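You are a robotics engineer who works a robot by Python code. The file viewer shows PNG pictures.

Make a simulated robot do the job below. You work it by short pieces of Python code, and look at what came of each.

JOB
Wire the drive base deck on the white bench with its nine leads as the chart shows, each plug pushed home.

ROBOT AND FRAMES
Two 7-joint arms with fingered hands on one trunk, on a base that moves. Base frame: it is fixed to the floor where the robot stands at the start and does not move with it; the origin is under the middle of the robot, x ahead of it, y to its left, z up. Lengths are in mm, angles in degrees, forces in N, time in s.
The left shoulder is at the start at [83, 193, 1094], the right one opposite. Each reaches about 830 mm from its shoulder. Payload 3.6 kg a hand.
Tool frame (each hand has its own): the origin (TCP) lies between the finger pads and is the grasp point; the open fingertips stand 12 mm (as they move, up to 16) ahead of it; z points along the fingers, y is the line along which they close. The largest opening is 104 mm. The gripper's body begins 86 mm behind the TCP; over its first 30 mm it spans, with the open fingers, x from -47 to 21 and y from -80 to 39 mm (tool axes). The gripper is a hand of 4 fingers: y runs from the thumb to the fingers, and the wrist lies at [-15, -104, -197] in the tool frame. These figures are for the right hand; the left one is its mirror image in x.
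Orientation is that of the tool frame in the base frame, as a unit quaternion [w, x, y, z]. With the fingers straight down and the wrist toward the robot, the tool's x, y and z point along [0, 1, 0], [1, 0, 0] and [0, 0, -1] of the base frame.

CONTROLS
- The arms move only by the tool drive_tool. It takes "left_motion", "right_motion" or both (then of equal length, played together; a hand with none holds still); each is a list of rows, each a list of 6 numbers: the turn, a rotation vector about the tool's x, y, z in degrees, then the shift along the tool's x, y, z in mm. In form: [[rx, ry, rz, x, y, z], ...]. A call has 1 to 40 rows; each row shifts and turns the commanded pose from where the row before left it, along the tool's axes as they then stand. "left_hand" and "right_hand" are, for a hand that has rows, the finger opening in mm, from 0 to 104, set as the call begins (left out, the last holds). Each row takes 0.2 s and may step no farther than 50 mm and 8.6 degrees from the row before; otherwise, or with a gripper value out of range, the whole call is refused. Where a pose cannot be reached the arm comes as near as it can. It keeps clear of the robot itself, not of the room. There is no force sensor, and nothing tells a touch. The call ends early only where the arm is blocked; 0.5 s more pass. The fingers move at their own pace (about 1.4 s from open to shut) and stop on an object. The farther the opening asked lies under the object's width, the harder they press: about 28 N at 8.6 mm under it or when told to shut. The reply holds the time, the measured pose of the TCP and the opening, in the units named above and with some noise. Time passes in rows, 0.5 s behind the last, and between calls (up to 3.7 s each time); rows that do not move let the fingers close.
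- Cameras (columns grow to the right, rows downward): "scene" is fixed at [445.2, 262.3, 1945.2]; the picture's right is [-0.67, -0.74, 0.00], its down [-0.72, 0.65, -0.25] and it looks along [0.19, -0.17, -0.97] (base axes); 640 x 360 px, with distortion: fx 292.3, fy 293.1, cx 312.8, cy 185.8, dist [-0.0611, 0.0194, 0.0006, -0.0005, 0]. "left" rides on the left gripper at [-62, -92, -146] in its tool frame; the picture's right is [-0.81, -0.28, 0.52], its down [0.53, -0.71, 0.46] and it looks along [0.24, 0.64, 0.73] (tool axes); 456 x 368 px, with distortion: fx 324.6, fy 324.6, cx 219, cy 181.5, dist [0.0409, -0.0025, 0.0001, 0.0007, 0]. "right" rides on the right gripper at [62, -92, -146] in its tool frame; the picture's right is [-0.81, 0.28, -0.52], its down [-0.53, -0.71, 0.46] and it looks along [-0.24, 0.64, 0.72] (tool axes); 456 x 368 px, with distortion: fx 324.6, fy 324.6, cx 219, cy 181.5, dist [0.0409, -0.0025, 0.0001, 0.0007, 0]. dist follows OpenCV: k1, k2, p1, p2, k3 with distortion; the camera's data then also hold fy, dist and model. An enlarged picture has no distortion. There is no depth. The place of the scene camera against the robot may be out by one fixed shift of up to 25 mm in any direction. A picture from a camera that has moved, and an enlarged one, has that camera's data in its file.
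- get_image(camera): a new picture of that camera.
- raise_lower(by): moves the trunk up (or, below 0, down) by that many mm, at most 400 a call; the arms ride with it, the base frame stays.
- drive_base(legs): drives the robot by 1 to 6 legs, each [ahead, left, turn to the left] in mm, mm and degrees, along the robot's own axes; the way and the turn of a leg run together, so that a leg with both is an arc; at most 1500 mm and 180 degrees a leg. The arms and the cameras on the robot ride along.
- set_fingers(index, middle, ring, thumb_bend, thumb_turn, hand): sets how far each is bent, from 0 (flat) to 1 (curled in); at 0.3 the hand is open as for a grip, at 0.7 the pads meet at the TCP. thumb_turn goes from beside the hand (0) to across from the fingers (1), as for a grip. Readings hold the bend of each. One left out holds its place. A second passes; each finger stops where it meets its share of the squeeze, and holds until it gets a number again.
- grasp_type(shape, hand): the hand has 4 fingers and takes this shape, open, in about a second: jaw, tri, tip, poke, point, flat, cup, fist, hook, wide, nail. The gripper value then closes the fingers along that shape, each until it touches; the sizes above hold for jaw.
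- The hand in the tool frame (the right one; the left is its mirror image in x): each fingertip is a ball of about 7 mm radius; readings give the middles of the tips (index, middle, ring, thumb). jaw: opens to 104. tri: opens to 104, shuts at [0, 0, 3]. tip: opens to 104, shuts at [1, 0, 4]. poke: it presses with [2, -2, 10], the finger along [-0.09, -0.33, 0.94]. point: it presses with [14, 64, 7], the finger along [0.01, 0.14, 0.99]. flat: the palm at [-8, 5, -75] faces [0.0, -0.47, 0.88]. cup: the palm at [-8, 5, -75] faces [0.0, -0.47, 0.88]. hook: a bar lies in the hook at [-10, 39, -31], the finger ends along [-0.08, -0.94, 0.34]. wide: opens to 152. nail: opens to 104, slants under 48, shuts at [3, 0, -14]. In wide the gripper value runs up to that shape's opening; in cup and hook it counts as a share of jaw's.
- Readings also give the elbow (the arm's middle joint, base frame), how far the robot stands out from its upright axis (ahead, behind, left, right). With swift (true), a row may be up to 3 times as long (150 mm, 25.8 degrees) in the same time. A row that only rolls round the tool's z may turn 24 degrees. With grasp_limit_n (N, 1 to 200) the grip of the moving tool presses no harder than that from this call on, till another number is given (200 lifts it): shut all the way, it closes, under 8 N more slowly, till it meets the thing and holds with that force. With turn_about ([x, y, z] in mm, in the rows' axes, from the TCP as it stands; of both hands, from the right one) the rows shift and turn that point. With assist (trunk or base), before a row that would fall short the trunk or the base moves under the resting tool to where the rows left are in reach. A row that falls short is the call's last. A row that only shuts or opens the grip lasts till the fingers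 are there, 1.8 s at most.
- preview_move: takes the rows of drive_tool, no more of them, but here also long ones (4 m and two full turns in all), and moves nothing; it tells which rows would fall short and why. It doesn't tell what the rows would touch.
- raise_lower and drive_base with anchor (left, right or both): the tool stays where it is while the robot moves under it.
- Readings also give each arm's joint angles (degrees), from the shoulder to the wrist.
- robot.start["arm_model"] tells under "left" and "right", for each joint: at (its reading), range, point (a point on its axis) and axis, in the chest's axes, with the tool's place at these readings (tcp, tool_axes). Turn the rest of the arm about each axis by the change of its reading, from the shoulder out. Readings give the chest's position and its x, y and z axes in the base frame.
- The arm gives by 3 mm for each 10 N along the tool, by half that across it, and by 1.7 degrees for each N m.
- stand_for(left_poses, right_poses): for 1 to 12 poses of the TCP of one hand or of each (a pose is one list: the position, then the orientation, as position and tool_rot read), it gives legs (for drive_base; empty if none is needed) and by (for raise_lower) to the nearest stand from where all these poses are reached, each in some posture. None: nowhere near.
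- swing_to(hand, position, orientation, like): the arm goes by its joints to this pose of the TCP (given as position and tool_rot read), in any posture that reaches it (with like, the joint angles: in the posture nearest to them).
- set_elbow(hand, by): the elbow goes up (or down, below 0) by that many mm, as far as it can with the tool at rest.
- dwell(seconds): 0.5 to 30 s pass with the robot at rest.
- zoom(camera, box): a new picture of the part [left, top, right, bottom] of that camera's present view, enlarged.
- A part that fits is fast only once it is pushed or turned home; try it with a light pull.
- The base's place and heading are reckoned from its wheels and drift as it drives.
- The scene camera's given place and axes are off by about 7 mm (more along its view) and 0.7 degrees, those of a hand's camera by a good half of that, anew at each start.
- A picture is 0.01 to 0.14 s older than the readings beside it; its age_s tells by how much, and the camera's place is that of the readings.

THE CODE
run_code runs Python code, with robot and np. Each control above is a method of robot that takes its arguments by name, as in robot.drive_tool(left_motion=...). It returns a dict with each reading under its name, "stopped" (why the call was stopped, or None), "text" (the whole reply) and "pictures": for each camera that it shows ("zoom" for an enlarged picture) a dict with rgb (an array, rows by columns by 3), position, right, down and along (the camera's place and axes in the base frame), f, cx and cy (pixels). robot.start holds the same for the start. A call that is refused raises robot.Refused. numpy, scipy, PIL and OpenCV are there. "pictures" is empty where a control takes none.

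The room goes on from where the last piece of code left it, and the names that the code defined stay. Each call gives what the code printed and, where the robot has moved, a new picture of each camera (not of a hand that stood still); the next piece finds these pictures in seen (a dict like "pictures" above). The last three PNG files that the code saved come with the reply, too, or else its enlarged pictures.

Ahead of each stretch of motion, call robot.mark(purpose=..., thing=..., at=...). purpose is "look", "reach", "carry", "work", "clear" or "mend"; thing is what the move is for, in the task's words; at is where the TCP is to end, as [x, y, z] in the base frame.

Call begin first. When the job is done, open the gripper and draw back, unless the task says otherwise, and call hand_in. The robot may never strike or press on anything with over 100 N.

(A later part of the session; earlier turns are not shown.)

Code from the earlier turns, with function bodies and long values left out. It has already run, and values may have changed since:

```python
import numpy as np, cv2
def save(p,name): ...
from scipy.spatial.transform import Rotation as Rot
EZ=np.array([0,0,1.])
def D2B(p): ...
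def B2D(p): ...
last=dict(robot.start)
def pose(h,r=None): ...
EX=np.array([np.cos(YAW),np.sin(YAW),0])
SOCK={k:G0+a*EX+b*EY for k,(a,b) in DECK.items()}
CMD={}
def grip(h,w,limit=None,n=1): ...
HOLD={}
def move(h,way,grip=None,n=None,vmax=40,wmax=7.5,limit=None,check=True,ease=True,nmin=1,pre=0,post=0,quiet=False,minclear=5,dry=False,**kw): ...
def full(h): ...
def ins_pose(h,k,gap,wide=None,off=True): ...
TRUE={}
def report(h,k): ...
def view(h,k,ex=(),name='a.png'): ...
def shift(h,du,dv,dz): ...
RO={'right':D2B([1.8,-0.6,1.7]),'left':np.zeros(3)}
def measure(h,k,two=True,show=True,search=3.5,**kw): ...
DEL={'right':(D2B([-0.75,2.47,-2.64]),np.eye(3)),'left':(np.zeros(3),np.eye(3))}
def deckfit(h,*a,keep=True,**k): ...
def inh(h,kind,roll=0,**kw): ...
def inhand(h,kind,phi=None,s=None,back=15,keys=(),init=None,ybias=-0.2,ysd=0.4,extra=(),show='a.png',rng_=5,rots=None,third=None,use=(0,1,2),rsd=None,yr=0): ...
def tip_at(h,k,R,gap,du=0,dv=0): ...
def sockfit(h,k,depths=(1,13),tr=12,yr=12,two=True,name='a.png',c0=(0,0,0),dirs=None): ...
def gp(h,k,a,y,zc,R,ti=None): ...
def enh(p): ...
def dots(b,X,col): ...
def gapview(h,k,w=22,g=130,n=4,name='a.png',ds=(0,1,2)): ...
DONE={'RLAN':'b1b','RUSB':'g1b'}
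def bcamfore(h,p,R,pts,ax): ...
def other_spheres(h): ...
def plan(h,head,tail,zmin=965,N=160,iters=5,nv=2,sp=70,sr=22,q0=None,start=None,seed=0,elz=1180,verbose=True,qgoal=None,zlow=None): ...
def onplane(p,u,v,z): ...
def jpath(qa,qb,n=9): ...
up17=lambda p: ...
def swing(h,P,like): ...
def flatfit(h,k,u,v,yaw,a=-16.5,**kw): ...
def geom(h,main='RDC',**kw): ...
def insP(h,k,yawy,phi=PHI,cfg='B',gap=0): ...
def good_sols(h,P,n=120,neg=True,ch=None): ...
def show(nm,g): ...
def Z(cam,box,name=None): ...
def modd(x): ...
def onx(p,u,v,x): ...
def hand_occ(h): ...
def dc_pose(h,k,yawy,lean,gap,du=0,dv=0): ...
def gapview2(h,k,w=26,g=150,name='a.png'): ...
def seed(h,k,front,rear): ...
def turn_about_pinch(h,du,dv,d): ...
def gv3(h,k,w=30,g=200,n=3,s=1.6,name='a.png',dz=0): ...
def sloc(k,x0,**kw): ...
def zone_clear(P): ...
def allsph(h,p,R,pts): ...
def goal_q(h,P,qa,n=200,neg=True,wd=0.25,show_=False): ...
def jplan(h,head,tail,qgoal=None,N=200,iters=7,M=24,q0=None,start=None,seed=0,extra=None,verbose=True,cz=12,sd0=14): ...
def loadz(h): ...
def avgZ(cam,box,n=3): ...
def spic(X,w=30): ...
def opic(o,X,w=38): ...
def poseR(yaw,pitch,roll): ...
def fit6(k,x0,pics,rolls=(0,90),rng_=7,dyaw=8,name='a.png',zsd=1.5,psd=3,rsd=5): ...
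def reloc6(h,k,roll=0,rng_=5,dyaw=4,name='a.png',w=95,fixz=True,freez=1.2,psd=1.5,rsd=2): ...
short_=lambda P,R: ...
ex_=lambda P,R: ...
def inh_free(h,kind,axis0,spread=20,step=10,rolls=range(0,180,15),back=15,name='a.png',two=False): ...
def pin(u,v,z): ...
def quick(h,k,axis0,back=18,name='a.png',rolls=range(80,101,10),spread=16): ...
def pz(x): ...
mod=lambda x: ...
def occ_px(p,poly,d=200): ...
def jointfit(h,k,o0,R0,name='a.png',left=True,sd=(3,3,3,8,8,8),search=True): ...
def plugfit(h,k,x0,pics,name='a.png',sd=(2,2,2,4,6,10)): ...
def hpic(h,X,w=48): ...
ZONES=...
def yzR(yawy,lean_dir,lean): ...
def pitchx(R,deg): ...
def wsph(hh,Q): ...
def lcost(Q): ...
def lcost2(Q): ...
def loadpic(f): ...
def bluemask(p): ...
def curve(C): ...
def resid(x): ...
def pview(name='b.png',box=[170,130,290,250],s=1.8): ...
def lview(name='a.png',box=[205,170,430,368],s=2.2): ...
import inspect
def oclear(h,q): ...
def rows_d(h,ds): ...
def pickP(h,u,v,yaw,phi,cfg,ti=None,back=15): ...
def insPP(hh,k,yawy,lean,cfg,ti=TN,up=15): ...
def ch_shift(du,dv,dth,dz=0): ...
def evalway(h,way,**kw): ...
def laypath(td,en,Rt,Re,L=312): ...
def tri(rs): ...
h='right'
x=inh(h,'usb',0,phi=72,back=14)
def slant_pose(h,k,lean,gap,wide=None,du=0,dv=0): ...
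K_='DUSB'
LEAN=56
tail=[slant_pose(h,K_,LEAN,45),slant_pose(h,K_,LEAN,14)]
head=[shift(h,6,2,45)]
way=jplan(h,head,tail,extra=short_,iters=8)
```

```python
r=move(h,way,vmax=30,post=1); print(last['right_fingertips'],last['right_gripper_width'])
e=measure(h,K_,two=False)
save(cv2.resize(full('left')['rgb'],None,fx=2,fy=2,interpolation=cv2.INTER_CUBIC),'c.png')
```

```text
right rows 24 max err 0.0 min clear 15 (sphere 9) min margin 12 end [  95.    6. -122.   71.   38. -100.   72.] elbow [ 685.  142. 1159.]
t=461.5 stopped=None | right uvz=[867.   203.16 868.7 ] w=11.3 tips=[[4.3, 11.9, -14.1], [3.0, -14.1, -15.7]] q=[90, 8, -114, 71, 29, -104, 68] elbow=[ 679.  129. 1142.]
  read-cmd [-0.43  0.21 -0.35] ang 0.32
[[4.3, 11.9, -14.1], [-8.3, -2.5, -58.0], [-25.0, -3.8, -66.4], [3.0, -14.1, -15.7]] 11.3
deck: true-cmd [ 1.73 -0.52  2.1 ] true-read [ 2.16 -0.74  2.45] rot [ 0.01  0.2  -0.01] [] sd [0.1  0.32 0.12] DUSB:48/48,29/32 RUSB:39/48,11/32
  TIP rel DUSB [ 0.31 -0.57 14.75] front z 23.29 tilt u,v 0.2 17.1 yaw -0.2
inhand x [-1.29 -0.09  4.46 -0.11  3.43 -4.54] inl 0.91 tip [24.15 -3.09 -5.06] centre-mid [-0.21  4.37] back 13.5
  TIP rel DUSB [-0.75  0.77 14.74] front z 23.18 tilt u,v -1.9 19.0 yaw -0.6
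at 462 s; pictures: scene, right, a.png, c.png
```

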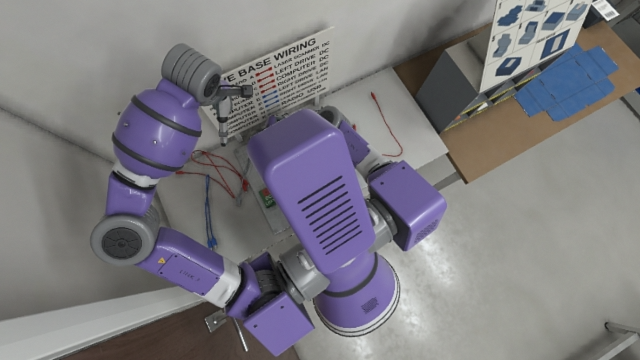

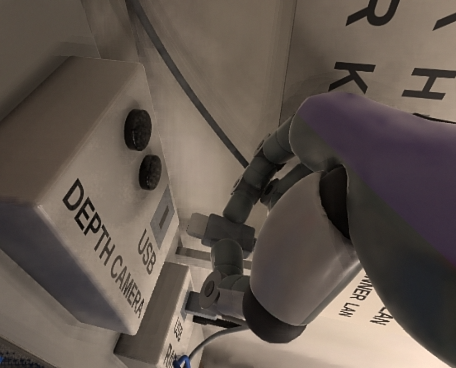

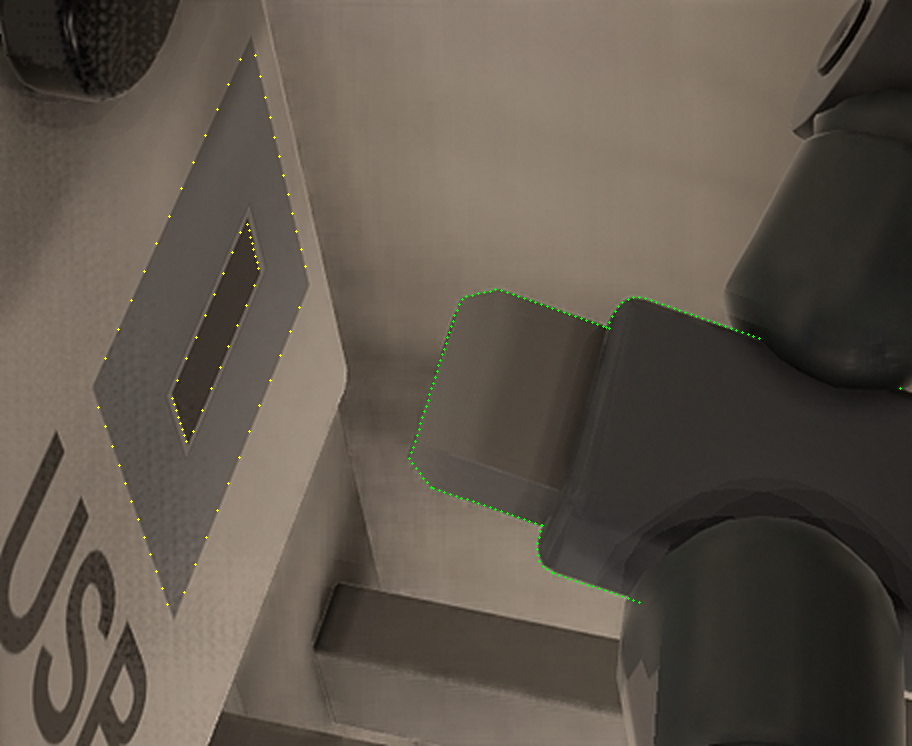

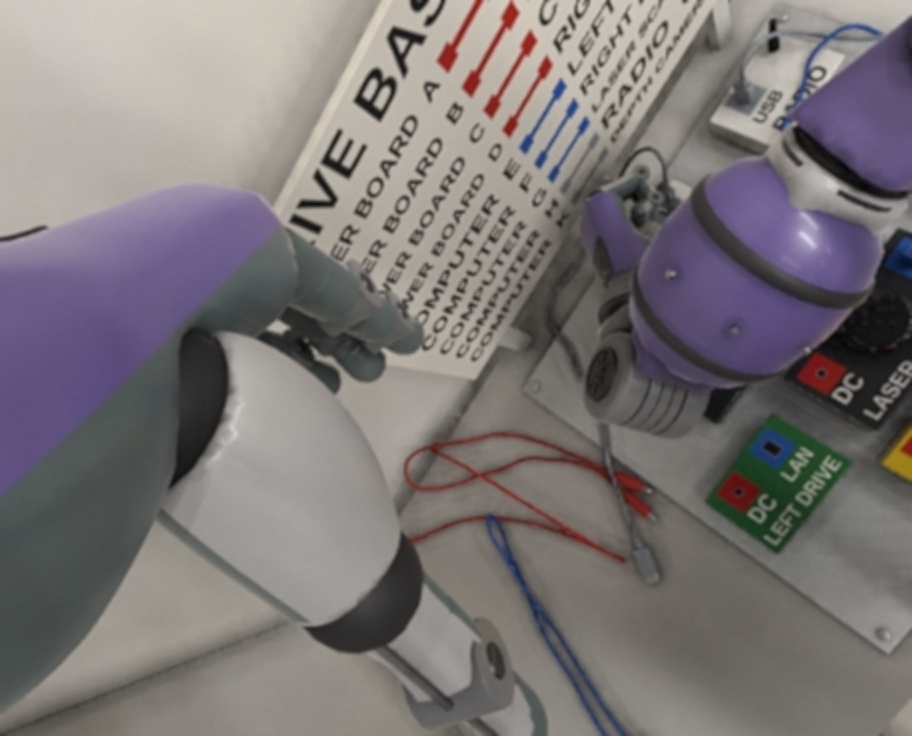

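```python
robot.mark(purpose='work',thing='grey USB plug into DEPTH CAMERA USB',at=slant_pose(h,K_,LEAN,-9)[0].round().tolist())
P=slant_pose(h,K_,58,1.8,dv=0.2); print(B2D(P[0]+P[1]@[62,-92,-146]))
r=move(h,[P],n=3,post=1,minclear=0)
e=measure(h,K_,two=False)
```

```text
[776.66 361.08 875.05]
right rows 3 max err 0.0 min clear 14 (sphere 10) min margin 12 end [  89.    5. -118.   67.   29. -103.   70.] elbow [ 675.  142. 1133.]
t=462.8 stopped=None | right uvz=[866.79 201.97 858.9 ] w=11.3 tips=[[4.3, 11.9, -14.1], [3.0, -13.6, -16.0]] q=[88, 6, -116, 68, 27, -104, 69] elbow=[ 674.  139. 1130.]
  read-cmd [-0.9  -0.99  2.18] ang 0.20
deck: true-cmd [ 1.75 -1.07  3.42] true-read [ 2.65 -0.09  1.24] rot [-0.15  0.07 -0.13] [] sd [0.15 0.47 0.11] DUSB:43/48,32/32 RUSB:35/37,20/26
  TIP rel DUSB [-0.06 -0.31  3.16] front z 11.69 tilt u,v -0.2 17.3 yaw 0.1
inhand x [-1.22 -0.01  5.04 -0.15  3.07 -4.11] inl 0.97 tip [24.01 -2.58 -4.48] centre-mid [-0.12  4.96] back 13.5
  TIP rel DUSB [ 0.44 -0.88  3.01] front z 11.55 tilt u,v 0.3 17.0 yaw 0.1
at 463 s; pictures: scene, right, a.png
```

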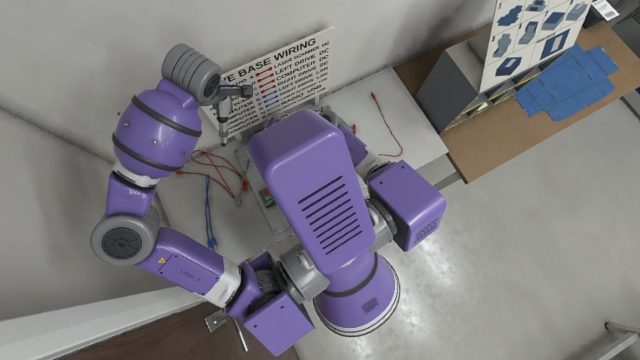

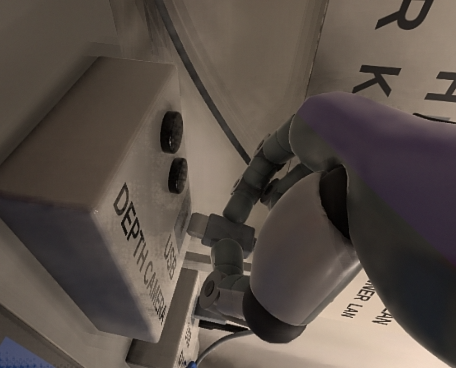

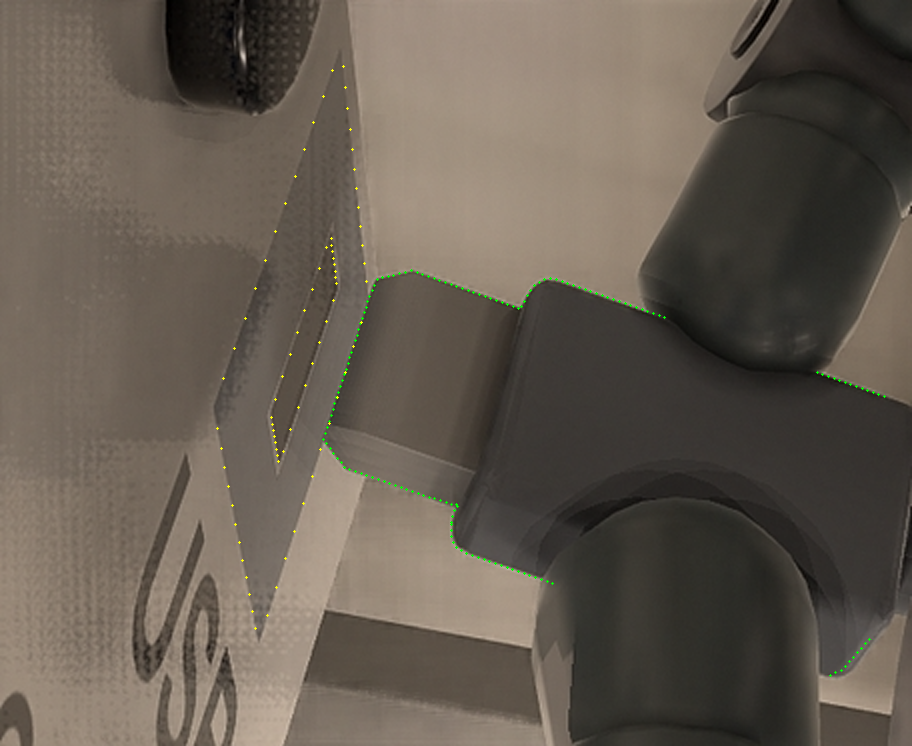

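```python
P=(CMD[h][0]+D2B([-0.4,0.9,-5.2]),CMD[h][1])
r=move(h,[P],n=3,post=1,minclear=0)
t,R=pose(h); deckfit(h,main=K_,init=(t+RO[h],R),show=None,search=3,keep=False)
inhand(h,'usb',phi=HOLD[h]['phi'],s=HOLD[h]['s'],init=True,show=None); report(h,K_); view(h,K_)
```

```text
right rows 3 max err 0.0 min clear 9 (sphere 10) min margin 12 end [  88.    5. -117.   66.   28. -102.   70.] elbow [ 672.  143. 1127.]
t=463.8 stopped=None | right uvz=[867.6  203.21 853.4 ] w=11.4 tips=[[4.3, 11.9, -14.1], [2.7, -14.7, -16.4]] q=[88, 6, -116, 67, 27, -103, 69] elbow=[ 675.  139. 1126.]
  read-cmd [ 0.32 -0.65  1.88] ang 0.20
deck: true-cmd [ 5.85 -7.51  2.09] true-read [ 5.53 -6.86  0.21] rot [-0.23  0.76 -0.74] [] sd [0.29 0.99 0.19] DUSB:37/41,9/32 RUSB:21/22,11/12
  TIP rel DUSB [ 4.11 -6.48 -3.58] front z 4.98 tilt u,v -0.2 16.8 yaw -0.5
inhand x [-2.38  0.17  4.36 -0.22  1.22 -4.6 ] inl 0.8 tip [22.74 -3.15 -4.95] centre-mid [-0.03  4.31] back 12.5
  TIP rel DUSB [ 3.46 -6.74 -2.29] front z 6.34 tilt u,v -0.7 15.0 yaw -0.3
at 464 s; pictures: scene, right, a.png
```

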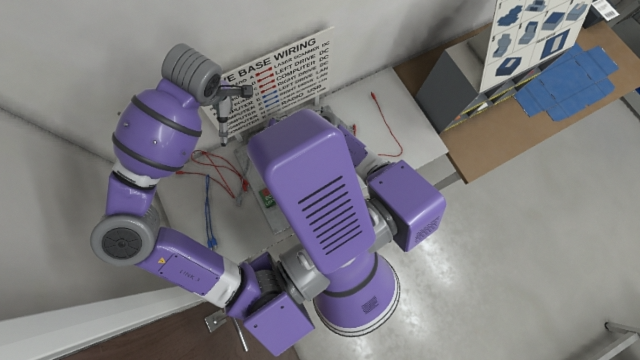

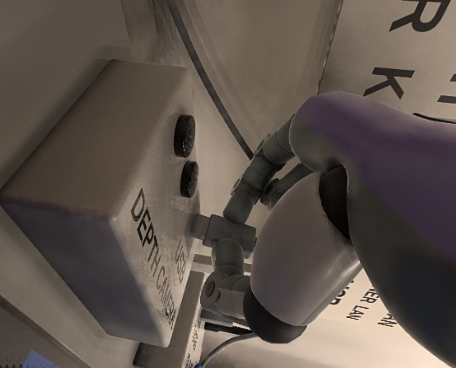

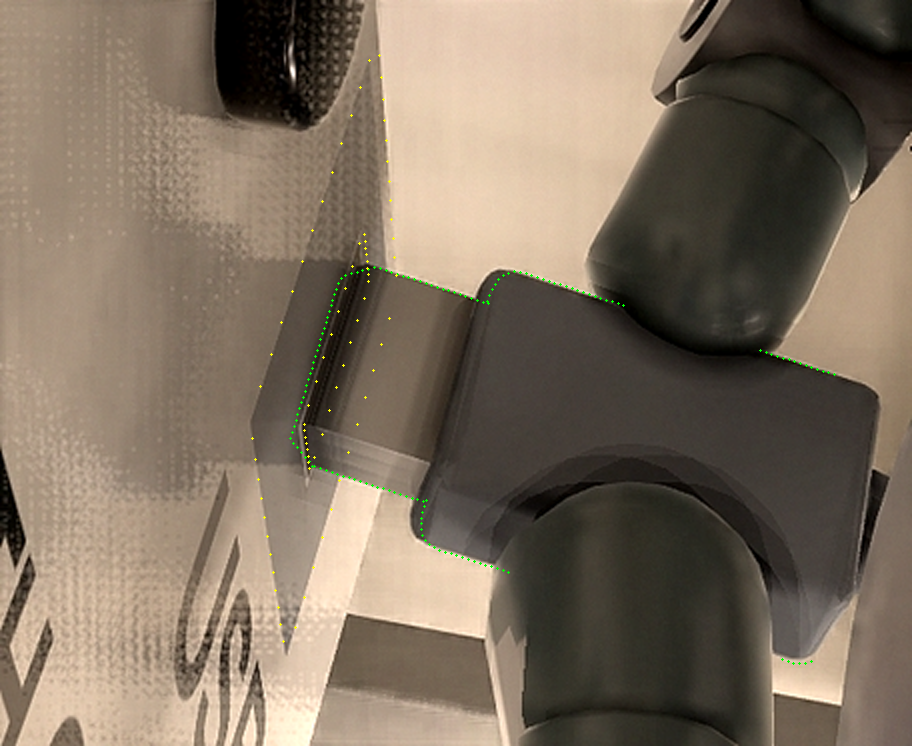

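```python
print(DEL[h][0],RO[h]); im0=Z(h,[170,195,240,255])['rgb']
r=move(h,[shift(h,0,3.0,-1.0),shift(h,0,5.5,-3.0)],n=4,post=1,minclear=-5)
im1=Z(h,[170,195,240,255])['rgb']; save(np.clip(np.hstack([im0,im1])*2.0,0,255).astype(np.uint8),'b.png')
TRUE[h]=(pose(h)[0]+RO[h],pose(h)[1]); x=sockfit(h,K_,depths=(1,8),c0=(0,8,0),tr=9,yr=0,two=False)
```

```text
[ 1.43 -1.48  3.42] [ 1.6  -1.03  1.7 ]
right rows 4 max err 0.0 min clear 6 (sphere 10) min margin 12 end [  87.    4. -117.   64.   27. -102.   69.] elbow [ 670.  149. 1124.]
t=465.4 stopped=None | right uvz=[867.21 209.2  851.  ] w=11.0 tips=[[4.3, 11.9, -14.1], [1.8, -13.8, -15.7]] q=[87, 5, -116, 65, 26, -103, 69] elbow=[ 670.  145. 1123.]
  read-cmd [-0.07 -0.16  2.48] ang 0.20
in DUSB: off -0.2 -0.3 depth 3.04 (of 8.9) tilt -1.2 3.6 yaw -0.3 inl 0.71 tips in plug axes [-12.58  12.53  -4.77 -12.92 -13.33  -5.11]
at 465 s; pictures: scene, right, b.png, a.png
```

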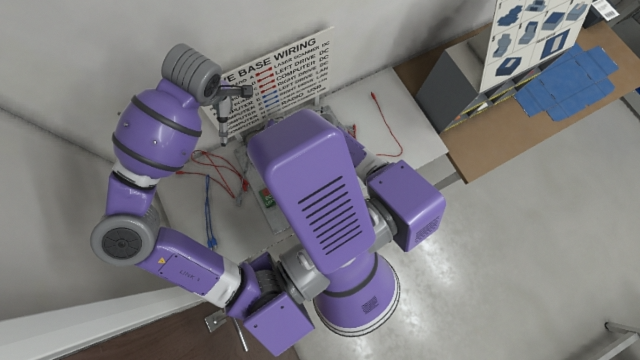

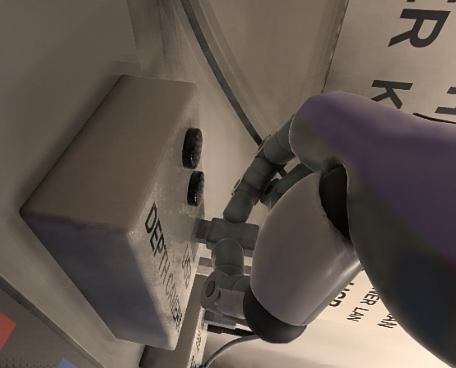

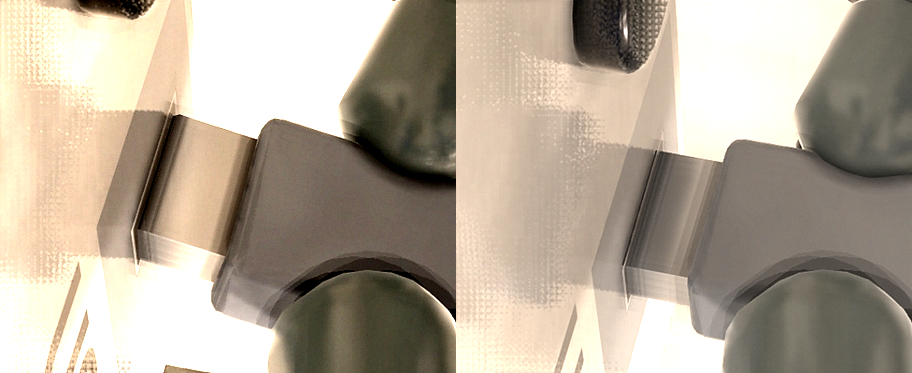

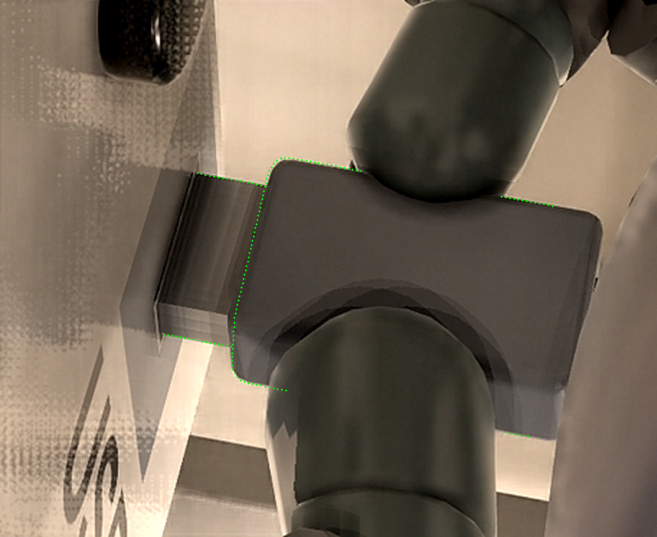

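```python
def rot_pinch(h,axis,deg,d=(0,0,0)):
    t,R=CMD[h]; c=t+R@np.array(last[h+'_fingertips'])[[0,3]].mean(0); Q=Rot.from_rotvec(np.array(axis)*np.radians(deg)).as_matrix()
    return c+Q@(t-c)+D2B(d),Q@R
P=rot_pinch(h,EX,4,(0,1.0,-5)); print(B2D(P[1][:,2]),B2D(CMD[h][1][:,2]),B2D(P[0]+P[1]@[62,-92,-146]))
r=move(h,[P],n=4,post=1,minclear=-5)
TRUE[h]=(pose(h)[0]+RO[h],pose(h)[1]); x=sockfit(h,K_,depths=(2,9),c0=(0,2,0),tr=6,yr=0,two=False)
```

```text
[ 0.03 -0.81 -0.59] [ 0.03 -0.85 -0.53] [776.26 367.22 871.85]
right rows 4 max err 0.0 min clear 7 (sphere 10) min margin 13 end [  87.    6. -115.   67.   27. -100.   71.] elbow [ 671.  138. 1123.]
t=466.6 stopped=None | right uvz=[867.51 210.82 846.4 ] w=11.0 tips=[[3.9, 12.9, -13.1], [1.1, -14.1, -16.2]] q=[87, 7, -114, 68, 26, -101, 71] elbow=[ 673.  136. 1124.]
  read-cmd [0.23 0.07 3.86] ang 0.58
in DUSB: off -0.1 -0.2 depth 5.17 (of 8.9) tilt -0.6 -1.5 yaw -0.8 inl 0.89 tips in plug axes [-11.15  13.95  -3.41 -12.68 -13.31  -4.54]
at 467 s; pictures: scene, right, a.png
```

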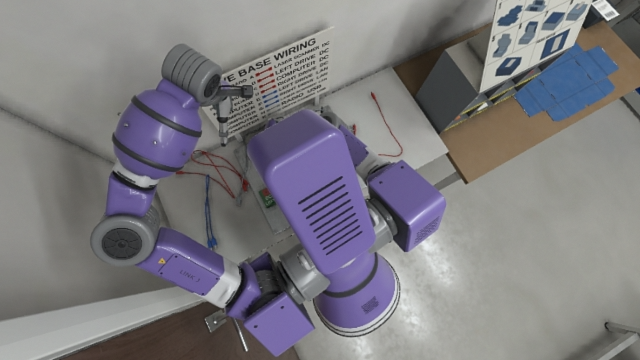

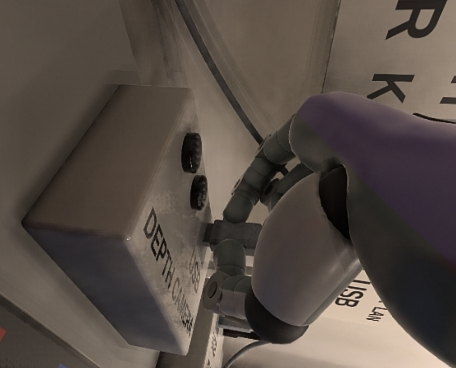

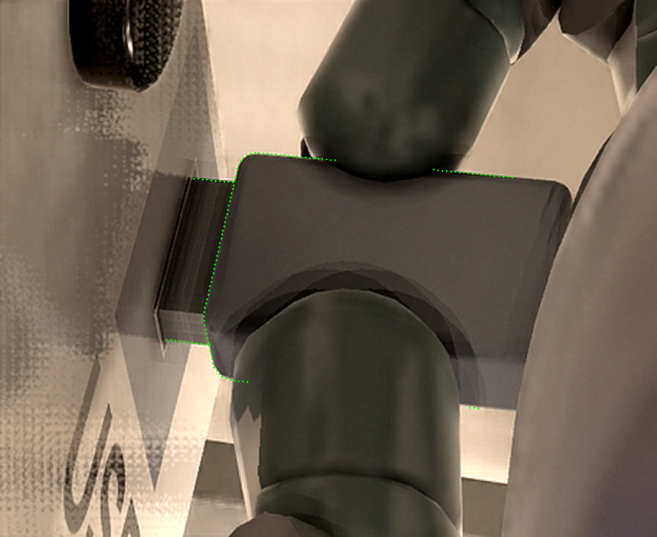

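```python
r=move(h,[shift(h,0,-0.5,-7.5)],n=4,pre=2,post=1,limit=200,minclear=-5)
TRUE[h]=(pose(h)[0]+RO[h],pose(h)[1]); x=sockfit(h,K_,depths=(5,9.5),c0=(0,0,0),tr=3,yr=0,two=False)
save(np.clip(Z(h,[180,200,245,260])['rgb']*2.0,0,255).astype(np.uint8),'b.png')
```

```text
right rows 4 max err 0.0 min clear 5 (sphere 10) min margin 15 end [  85.    6. -114.   65.   25. -100.   71.] elbow [ 668.  140. 1117.]
t=468.2 stopped=None | right uvz=[867.95 210.32 840.9 ] w=10.6 tips=[[3.0, 12.7, -13.0], [0.1, -13.4, -15.4]] q=[86, 6, -114, 66, 26, -100, 71] elbow=[ 671.  136. 1120.]
  read-cmd [0.67 0.06 5.86] ang 0.70
in DUSB: off -0.6 -0.3 depth 7.79 (of 8.9) tilt 1.7 -3.2 yaw 3.1 inl 0.70 tips in plug axes [ -8.43  15.19  -1.28 -10.71 -11.    -3.4 ]
at 468 s; pictures: scene, right, a.png, b.png
```

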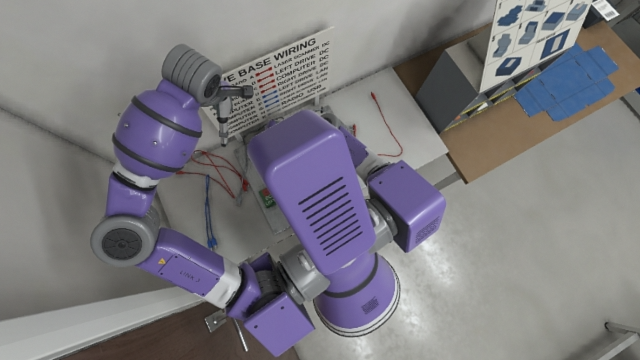

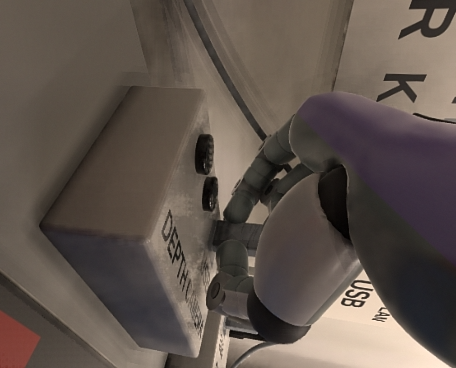

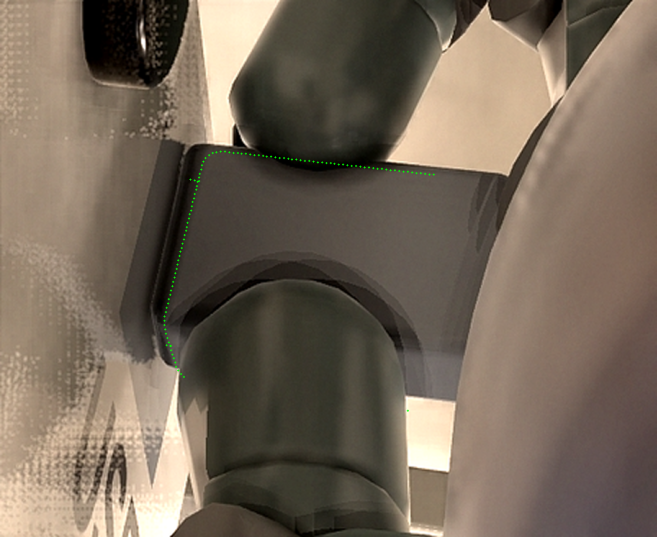

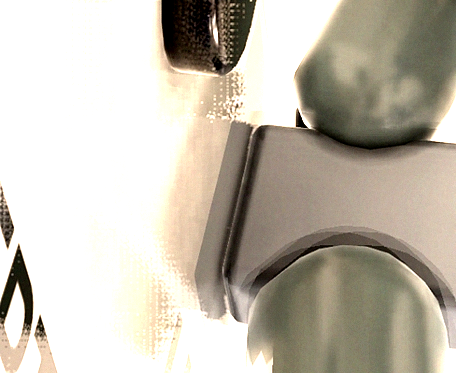

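```python
def gapim(h,box,g=1.0):
    im=avgZ(h,box,2)['rgb'].astype(float); im=(im/np.percentile(im,92)).clip(0,1.2)**0.75*215*g; return im.clip(0,255).astype(np.uint8)
box=[196,208,236,258]
r=move(h,[shift(h,0,0,-1.5)],n=1,post=1,minclear=-5); a=gapim(h,box)
robot.mark(purpose='work',thing='grey USB plug in DEPTH CAMERA USB (light pull)',at=shift(h,0,0,8.5)[0].round().tolist())
r=move(h,[shift(h,0,0,8.5)],n=3,post=1,minclear=-5); b=gapim(h,box)
save(cv2.resize(np.hstack([a,b]),None,fx=1.5,fy=1.5),'a.png'); print(last['right_fingertips'])
```

```text
right rows 1 max err 0.0 min clear 3 (sphere 10) min margin 16 end [  85.    6. -114.   65.   25.  -99.   71.] elbow [ 666.  141. 1116.]
t=468.7 stopped=None | right uvz=[869.12 210.61 842.2 ] w=10.6 tips=[[3.0, 12.7, -13.0], [-1.4, -13.4, -16.0]] q=[86, 6, -114, 66, 25, -100, 71] elbow=[ 670.  136. 1120.]
  read-cmd [1.83 0.36 8.66] ang 0.70
right rows 3 max err 0.0 min clear 6 (sphere 10) min margin 15 end [  86.    6. -114.   67.   26. -100.   70.] elbow [ 668.  137. 1121.]
t=469.9 stopped=None | right uvz=[867.08 210.09 844.3 ] w=9.6 tips=[[4.2, 11.5, -13.8], [1.9, -13.3, -15.2]] q=[87, 6, -115, 68, 27, -101, 72] elbow=[ 672.  138. 1127.]
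  read-cmd [-0.2  -0.16  2.26] ang 0.26
[[4.2, 11.5, -13.8], [-8.3, -2.5, -58.0], [-25.0, -3.8, -66.4], [1.9, -13.3, -15.2]]
at 470 s; pictures: scene, a.png
```

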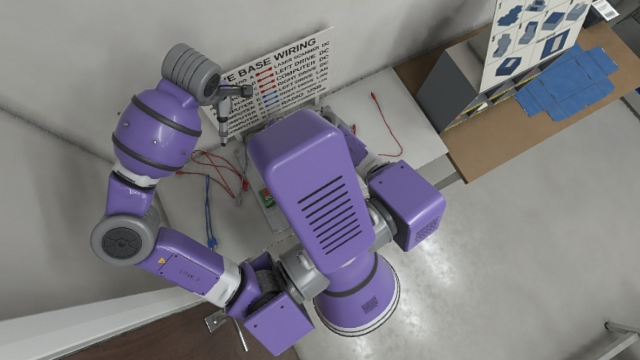

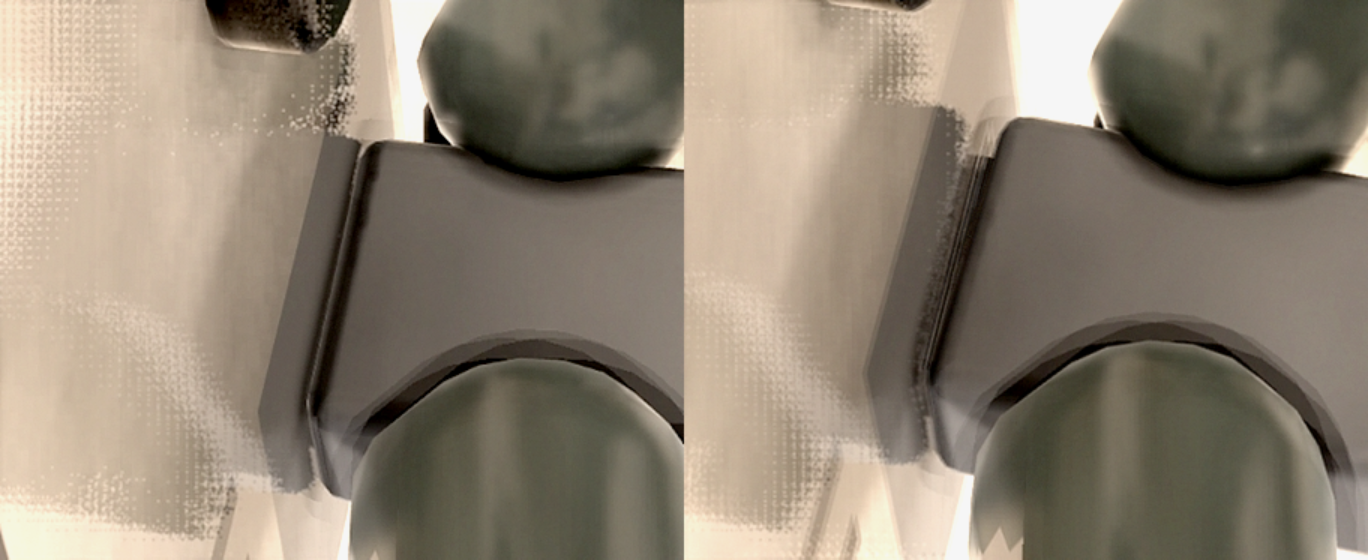

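```python
robot.mark(purpose='work',thing='grey USB plug in DEPTH CAMERA USB (push home)',at=shift(h,0,-3,6)[0].round().tolist())
r=move(h,[shift(h,0.3,-3,6.5)],n=2,pre=2,post=1,grip=20,minclear=-5)
save(cv2.resize(gapim(h,[180,200,250,262]),None,fx=2,fy=2),'b.png')
TRUE[h]=(pose(h)[0]+RO[h],pose(h)[1]); x=sockfit(h,K_,depths=(6,9.5),c0=(0,0,0),tr=3,yr=0,two=False)
```

```text
right rows 2 max err 0.0 min clear 15 (sphere 10) min margin 14 end [  88.    7. -115.   69.   28. -101.   72.] elbow [ 676.  133. 1129.]
t=472.3 stopped=None | right uvz=[866.85 207.76 852.6 ] w=20.8 tips=[[3.5, 17.9, -14.2], [3.1, -18.2, -15.1]] q=[88, 8, -115, 70, 27, -102, 72] elbow=[ 672.  134. 1129.]
  read-cmd [-0.73  0.51  4.06] ang 0.26
in DUSB: off -0.1 0.3 depth 6.65 (of 8.9) tilt 0.3 1.5 yaw -5.8 inl 0.75 tips in plug axes [-19.74  18.28  -3.14 -17.93 -17.7   -0.65]
at 472 s; pictures: scene, right, b.png, a.png
```

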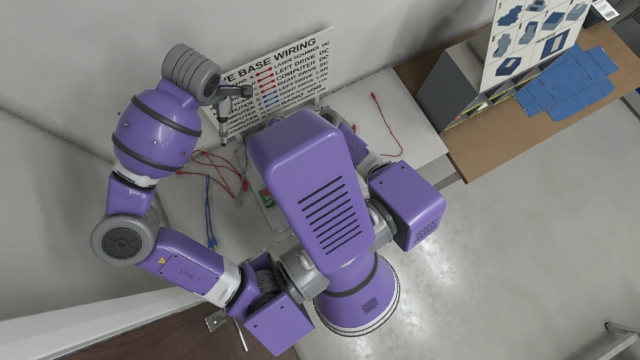

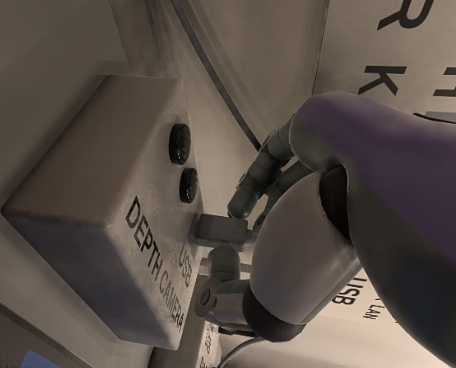

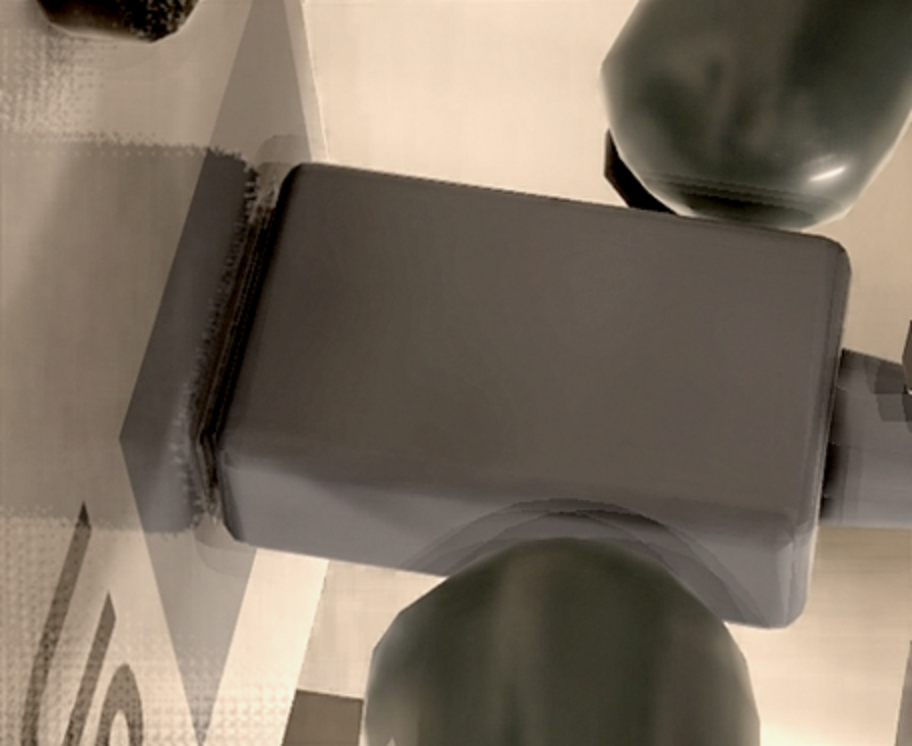

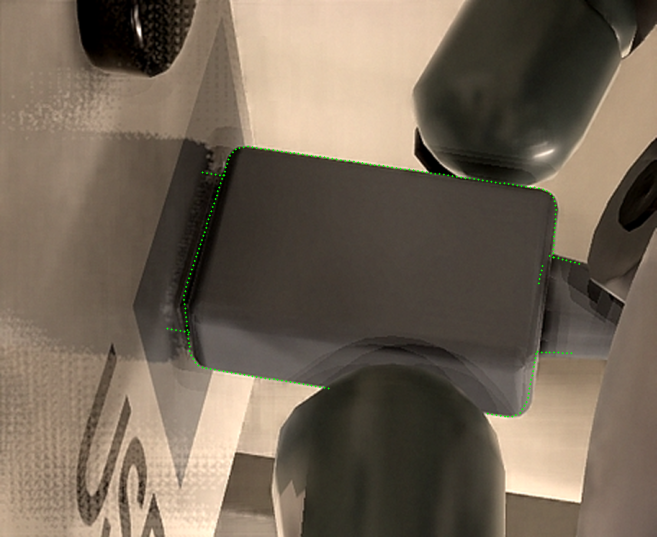

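```python
r=grip(h,0,limit=200); print(last['right_fingertips'])
box=[186,206,226,256]
a=gapim(h,box)
r=move(h,[shift(h,0,0,-7.5)],n=3,post=1,minclear=-5); print(last['right_fingertips'])
b=gapim(h,box); save(cv2.resize(np.hstack([a,b]),None,fx=1.5,fy=1.5),'a.png')
```

```text
t=473.7 stopped=None | right uvz=[866.56 208.51 850.2 ] w=11.3 tips=[[3.5, 12.7, -12.8], [1.8, -13.3, -15.0]] q=[88, 7, -115, 70, 27, -102, 72] elbow=[ 674.  133. 1131.]
[[3.5, 12.7, -12.8], [-7.8, -4.4, -54.0], [-24.9, -6.9, -61.7], [1.8, -13.3, -15.0]]
right rows 3 max err 0.0 min clear 11 (sphere 10) min margin 14 end [  87.    7. -115.   68.   27. -100.   72.] elbow [ 673.  136. 1124.]
t=474.7 stopped=None | right uvz=[868.96 208.41 847.7 ] w=11.0 tips=[[3.5, 12.7, -12.8], [0.7, -13.4, -16.3]] q=[88, 7, -115, 68, 27, -101, 72] elbow=[ 671.  135. 1127.]
  read-cmd [1.38 1.15 6.66] ang 0.64
[[3.5, 12.7, -12.8], [-7.8, -3.1, -57.7], [-25.0, -5.4, -65.1], [0.7, -13.4, -16.3]]
at 475 s; pictures: scene, right, a.png
```

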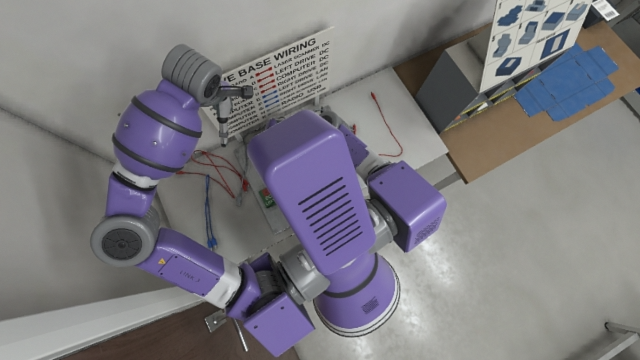

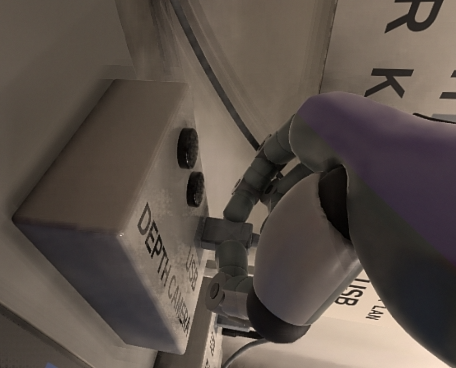

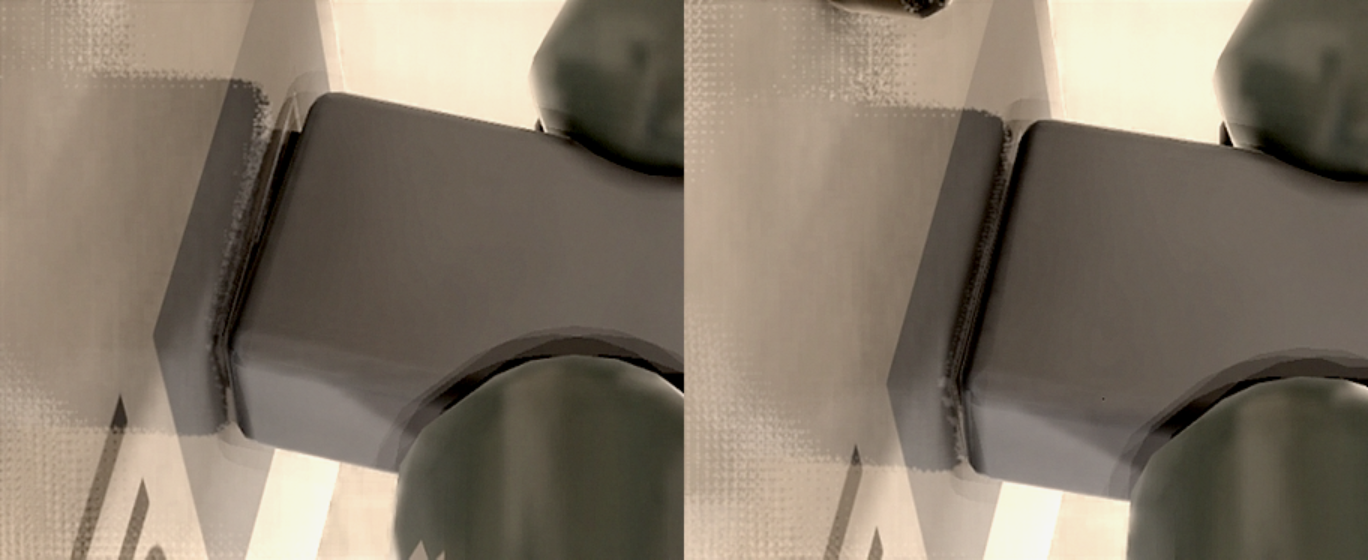

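```python
r=move(h,[shift(h,-0.8,1.3,-2.5)],n=2,post=1,minclear=-5); print(last['right_fingertips'])
box=[190,206,230,256]; a=gapim(h,box)
save(cv2.resize(a,None,fx=1.8,fy=1.8),'a.png')
```

```text
right rows 2 max err 0.0 min clear 8 (sphere 10) min margin 15 end [  86.    6. -115.   66.   26. -100.   71.] elbow [ 669.  138. 1121.]
t=475.5 stopped=None | right uvz=[868.17 209.86 846.2 ] w=11.0 tips=[[3.5, 12.7, -12.8], [-0.8, -13.2, -15.1]] q=[87, 6, -115, 67, 27, -101, 72] elbow=[ 671.  138. 1124.]
  read-cmd [1.39 1.3  7.66] ang 0.78
[[3.5, 12.7, -12.8], [-7.8, -3.1, -57.7], [-25.0, -5.4, -65.1], [-0.8, -13.2, -15.1]]
at 476 s; pictures: scene, a.png
```

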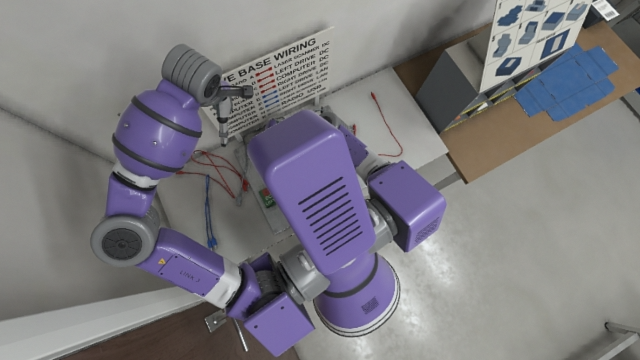

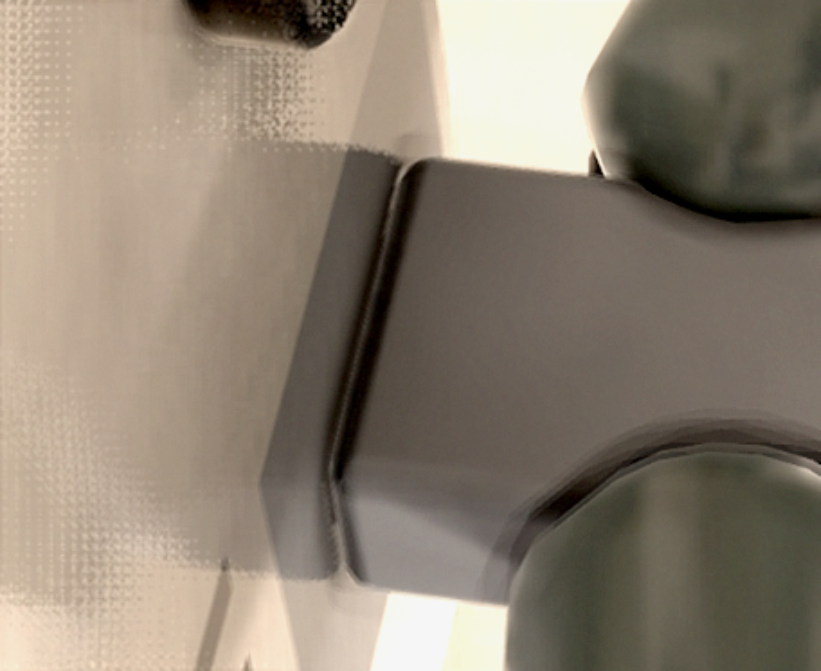

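```python
robot.mark(purpose='work',thing='grey USB plug in DEPTH CAMERA USB (light pull)',at=shift(h,0,0,9)[0].round().tolist())
r=move(h,[shift(h,1.3,0,9)],n=3,post=1,minclear=-5); print(last['right_fingertips'])
a=gapim(h,box); save(cv2.resize(a,None,fx=1.8,fy=1.8),'a.png')
```

```text
right rows 3 max err 0.0 min clear 11 (sphere 10) min margin 14 end [  88.    7. -115.   68.   27. -101.   71.] elbow [ 672.  135. 1127.]
t=477.2 stopped=None | right uvz=[868.98 208.72 848.3 ] w=9.3 tips=[[3.7, 12.0, -13.4], [1.6, -13.1, -15.4]] q=[88, 7, -115, 68, 27, -101, 71] elbow=[ 674.  133. 1127.]
  read-cmd [0.9  0.16 0.76] ang 0.22
[[3.7, 12.0, -13.4], [-7.8, -3.1, -57.7], [-25.0, -5.4, -65.1], [1.6, -13.1, -15.4]]
at 477 s; pictures: scene, a.png
```

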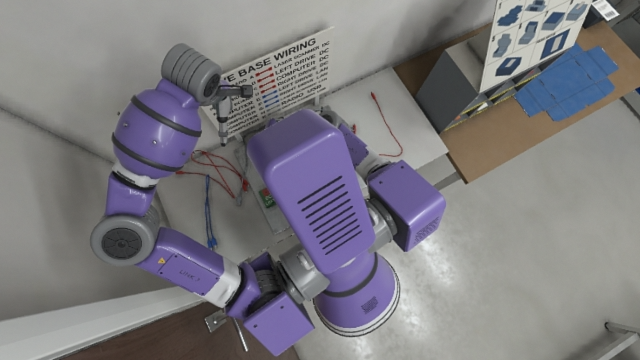

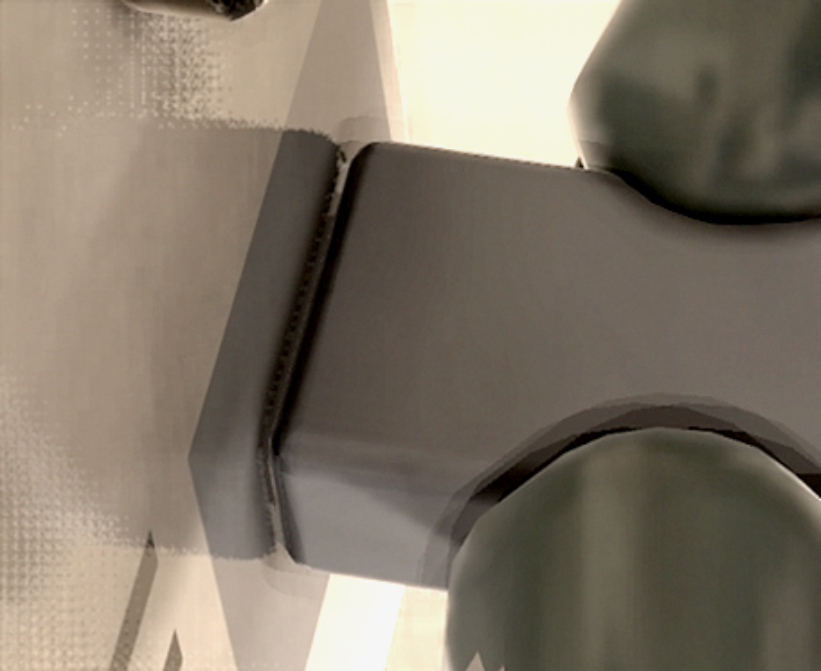

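```python
r=move(h,[shift(h,-0.6,0,-7)],n=2,minclear=-5)
DONE['DUSB']='g2b'
robot.mark(purpose='clear',thing='grey USB plug in DEPTH CAMERA USB',at=shift(h,-10,35,35)[0].round().tolist())
r=move(h,[shift(h,0.5,0,5)],n=2,pre=1,post=1,grip=24,minclear=-5)
r=move(h,[shift(h,0,18,13),shift(h,-4,38,30)],vmax=15,minclear=-5,post=1)
save(cv2.resize(gapim(h,[130,190,200,260]),None,fx=1.8,fy=1.8),'a.png')
pview('b.png',box=[200,140,290,230])
save(cv2.resize(full('left')['rgb'],None,fx=2,fy=2,interpolation=cv2.INTER_CUBIC),'c.png')
```

```text
right rows 2 max err 0.0 min clear 10 (sphere 10) min margin 14 end [  87.    7. -115.   67.   27. -100.   71.] elbow [ 671.  137. 1122.]
t=478.2 stopped=None | right uvz=[869.15 208.46 847.3 ] w=10.0 tips=[[3.3, 12.2, -12.6], [0.0, -12.9, -15.2]] q=[87, 7, -115, 67, 26, -101, 71] elbow=[ 674.  138. 1123.]
  read-cmd [ 1.67 -0.1   6.76] ang 0.69
right rows 2 max err 0.0 min clear 13 (sphere 10) min margin 15 end [  87.    7. -114.   67.   27. -100.   71.] elbow [ 670.  136. 1125.]
t=479.9 stopped=None | right uvz=[866.89 208.81 847.6 ] w=25.4 tips=[[1.9, 18.6, -14.0], [2.7, -20.1, -15.0]] q=[87, 7, -114, 69, 26, -101, 71] elbow=[ 673.  133. 1127.]
  read-cmd [-1.09  0.25  2.06] ang 0.34
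right rows 5 max err 0.0 min clear 17 (sphere 9) min margin 11 end [  92.    2. -116.   68.   33. -104.   71.] elbow [ 678.  164. 1146.]
t=481.3 stopped=None | right uvz=[861.61 244.82 876.9 ] w=24.9 tips=[[2.4, 18.9, -14.0], [2.7, -20.1, -15.0]] q=[90, 3, -113, 68, 30, -105, 70] elbow=[ 676.  157. 1139.]
  read-cmd [-2.37 -1.74  1.36] ang 0.34
at 481 s; pictures: scene, right, a.png, b.png, c.png
```

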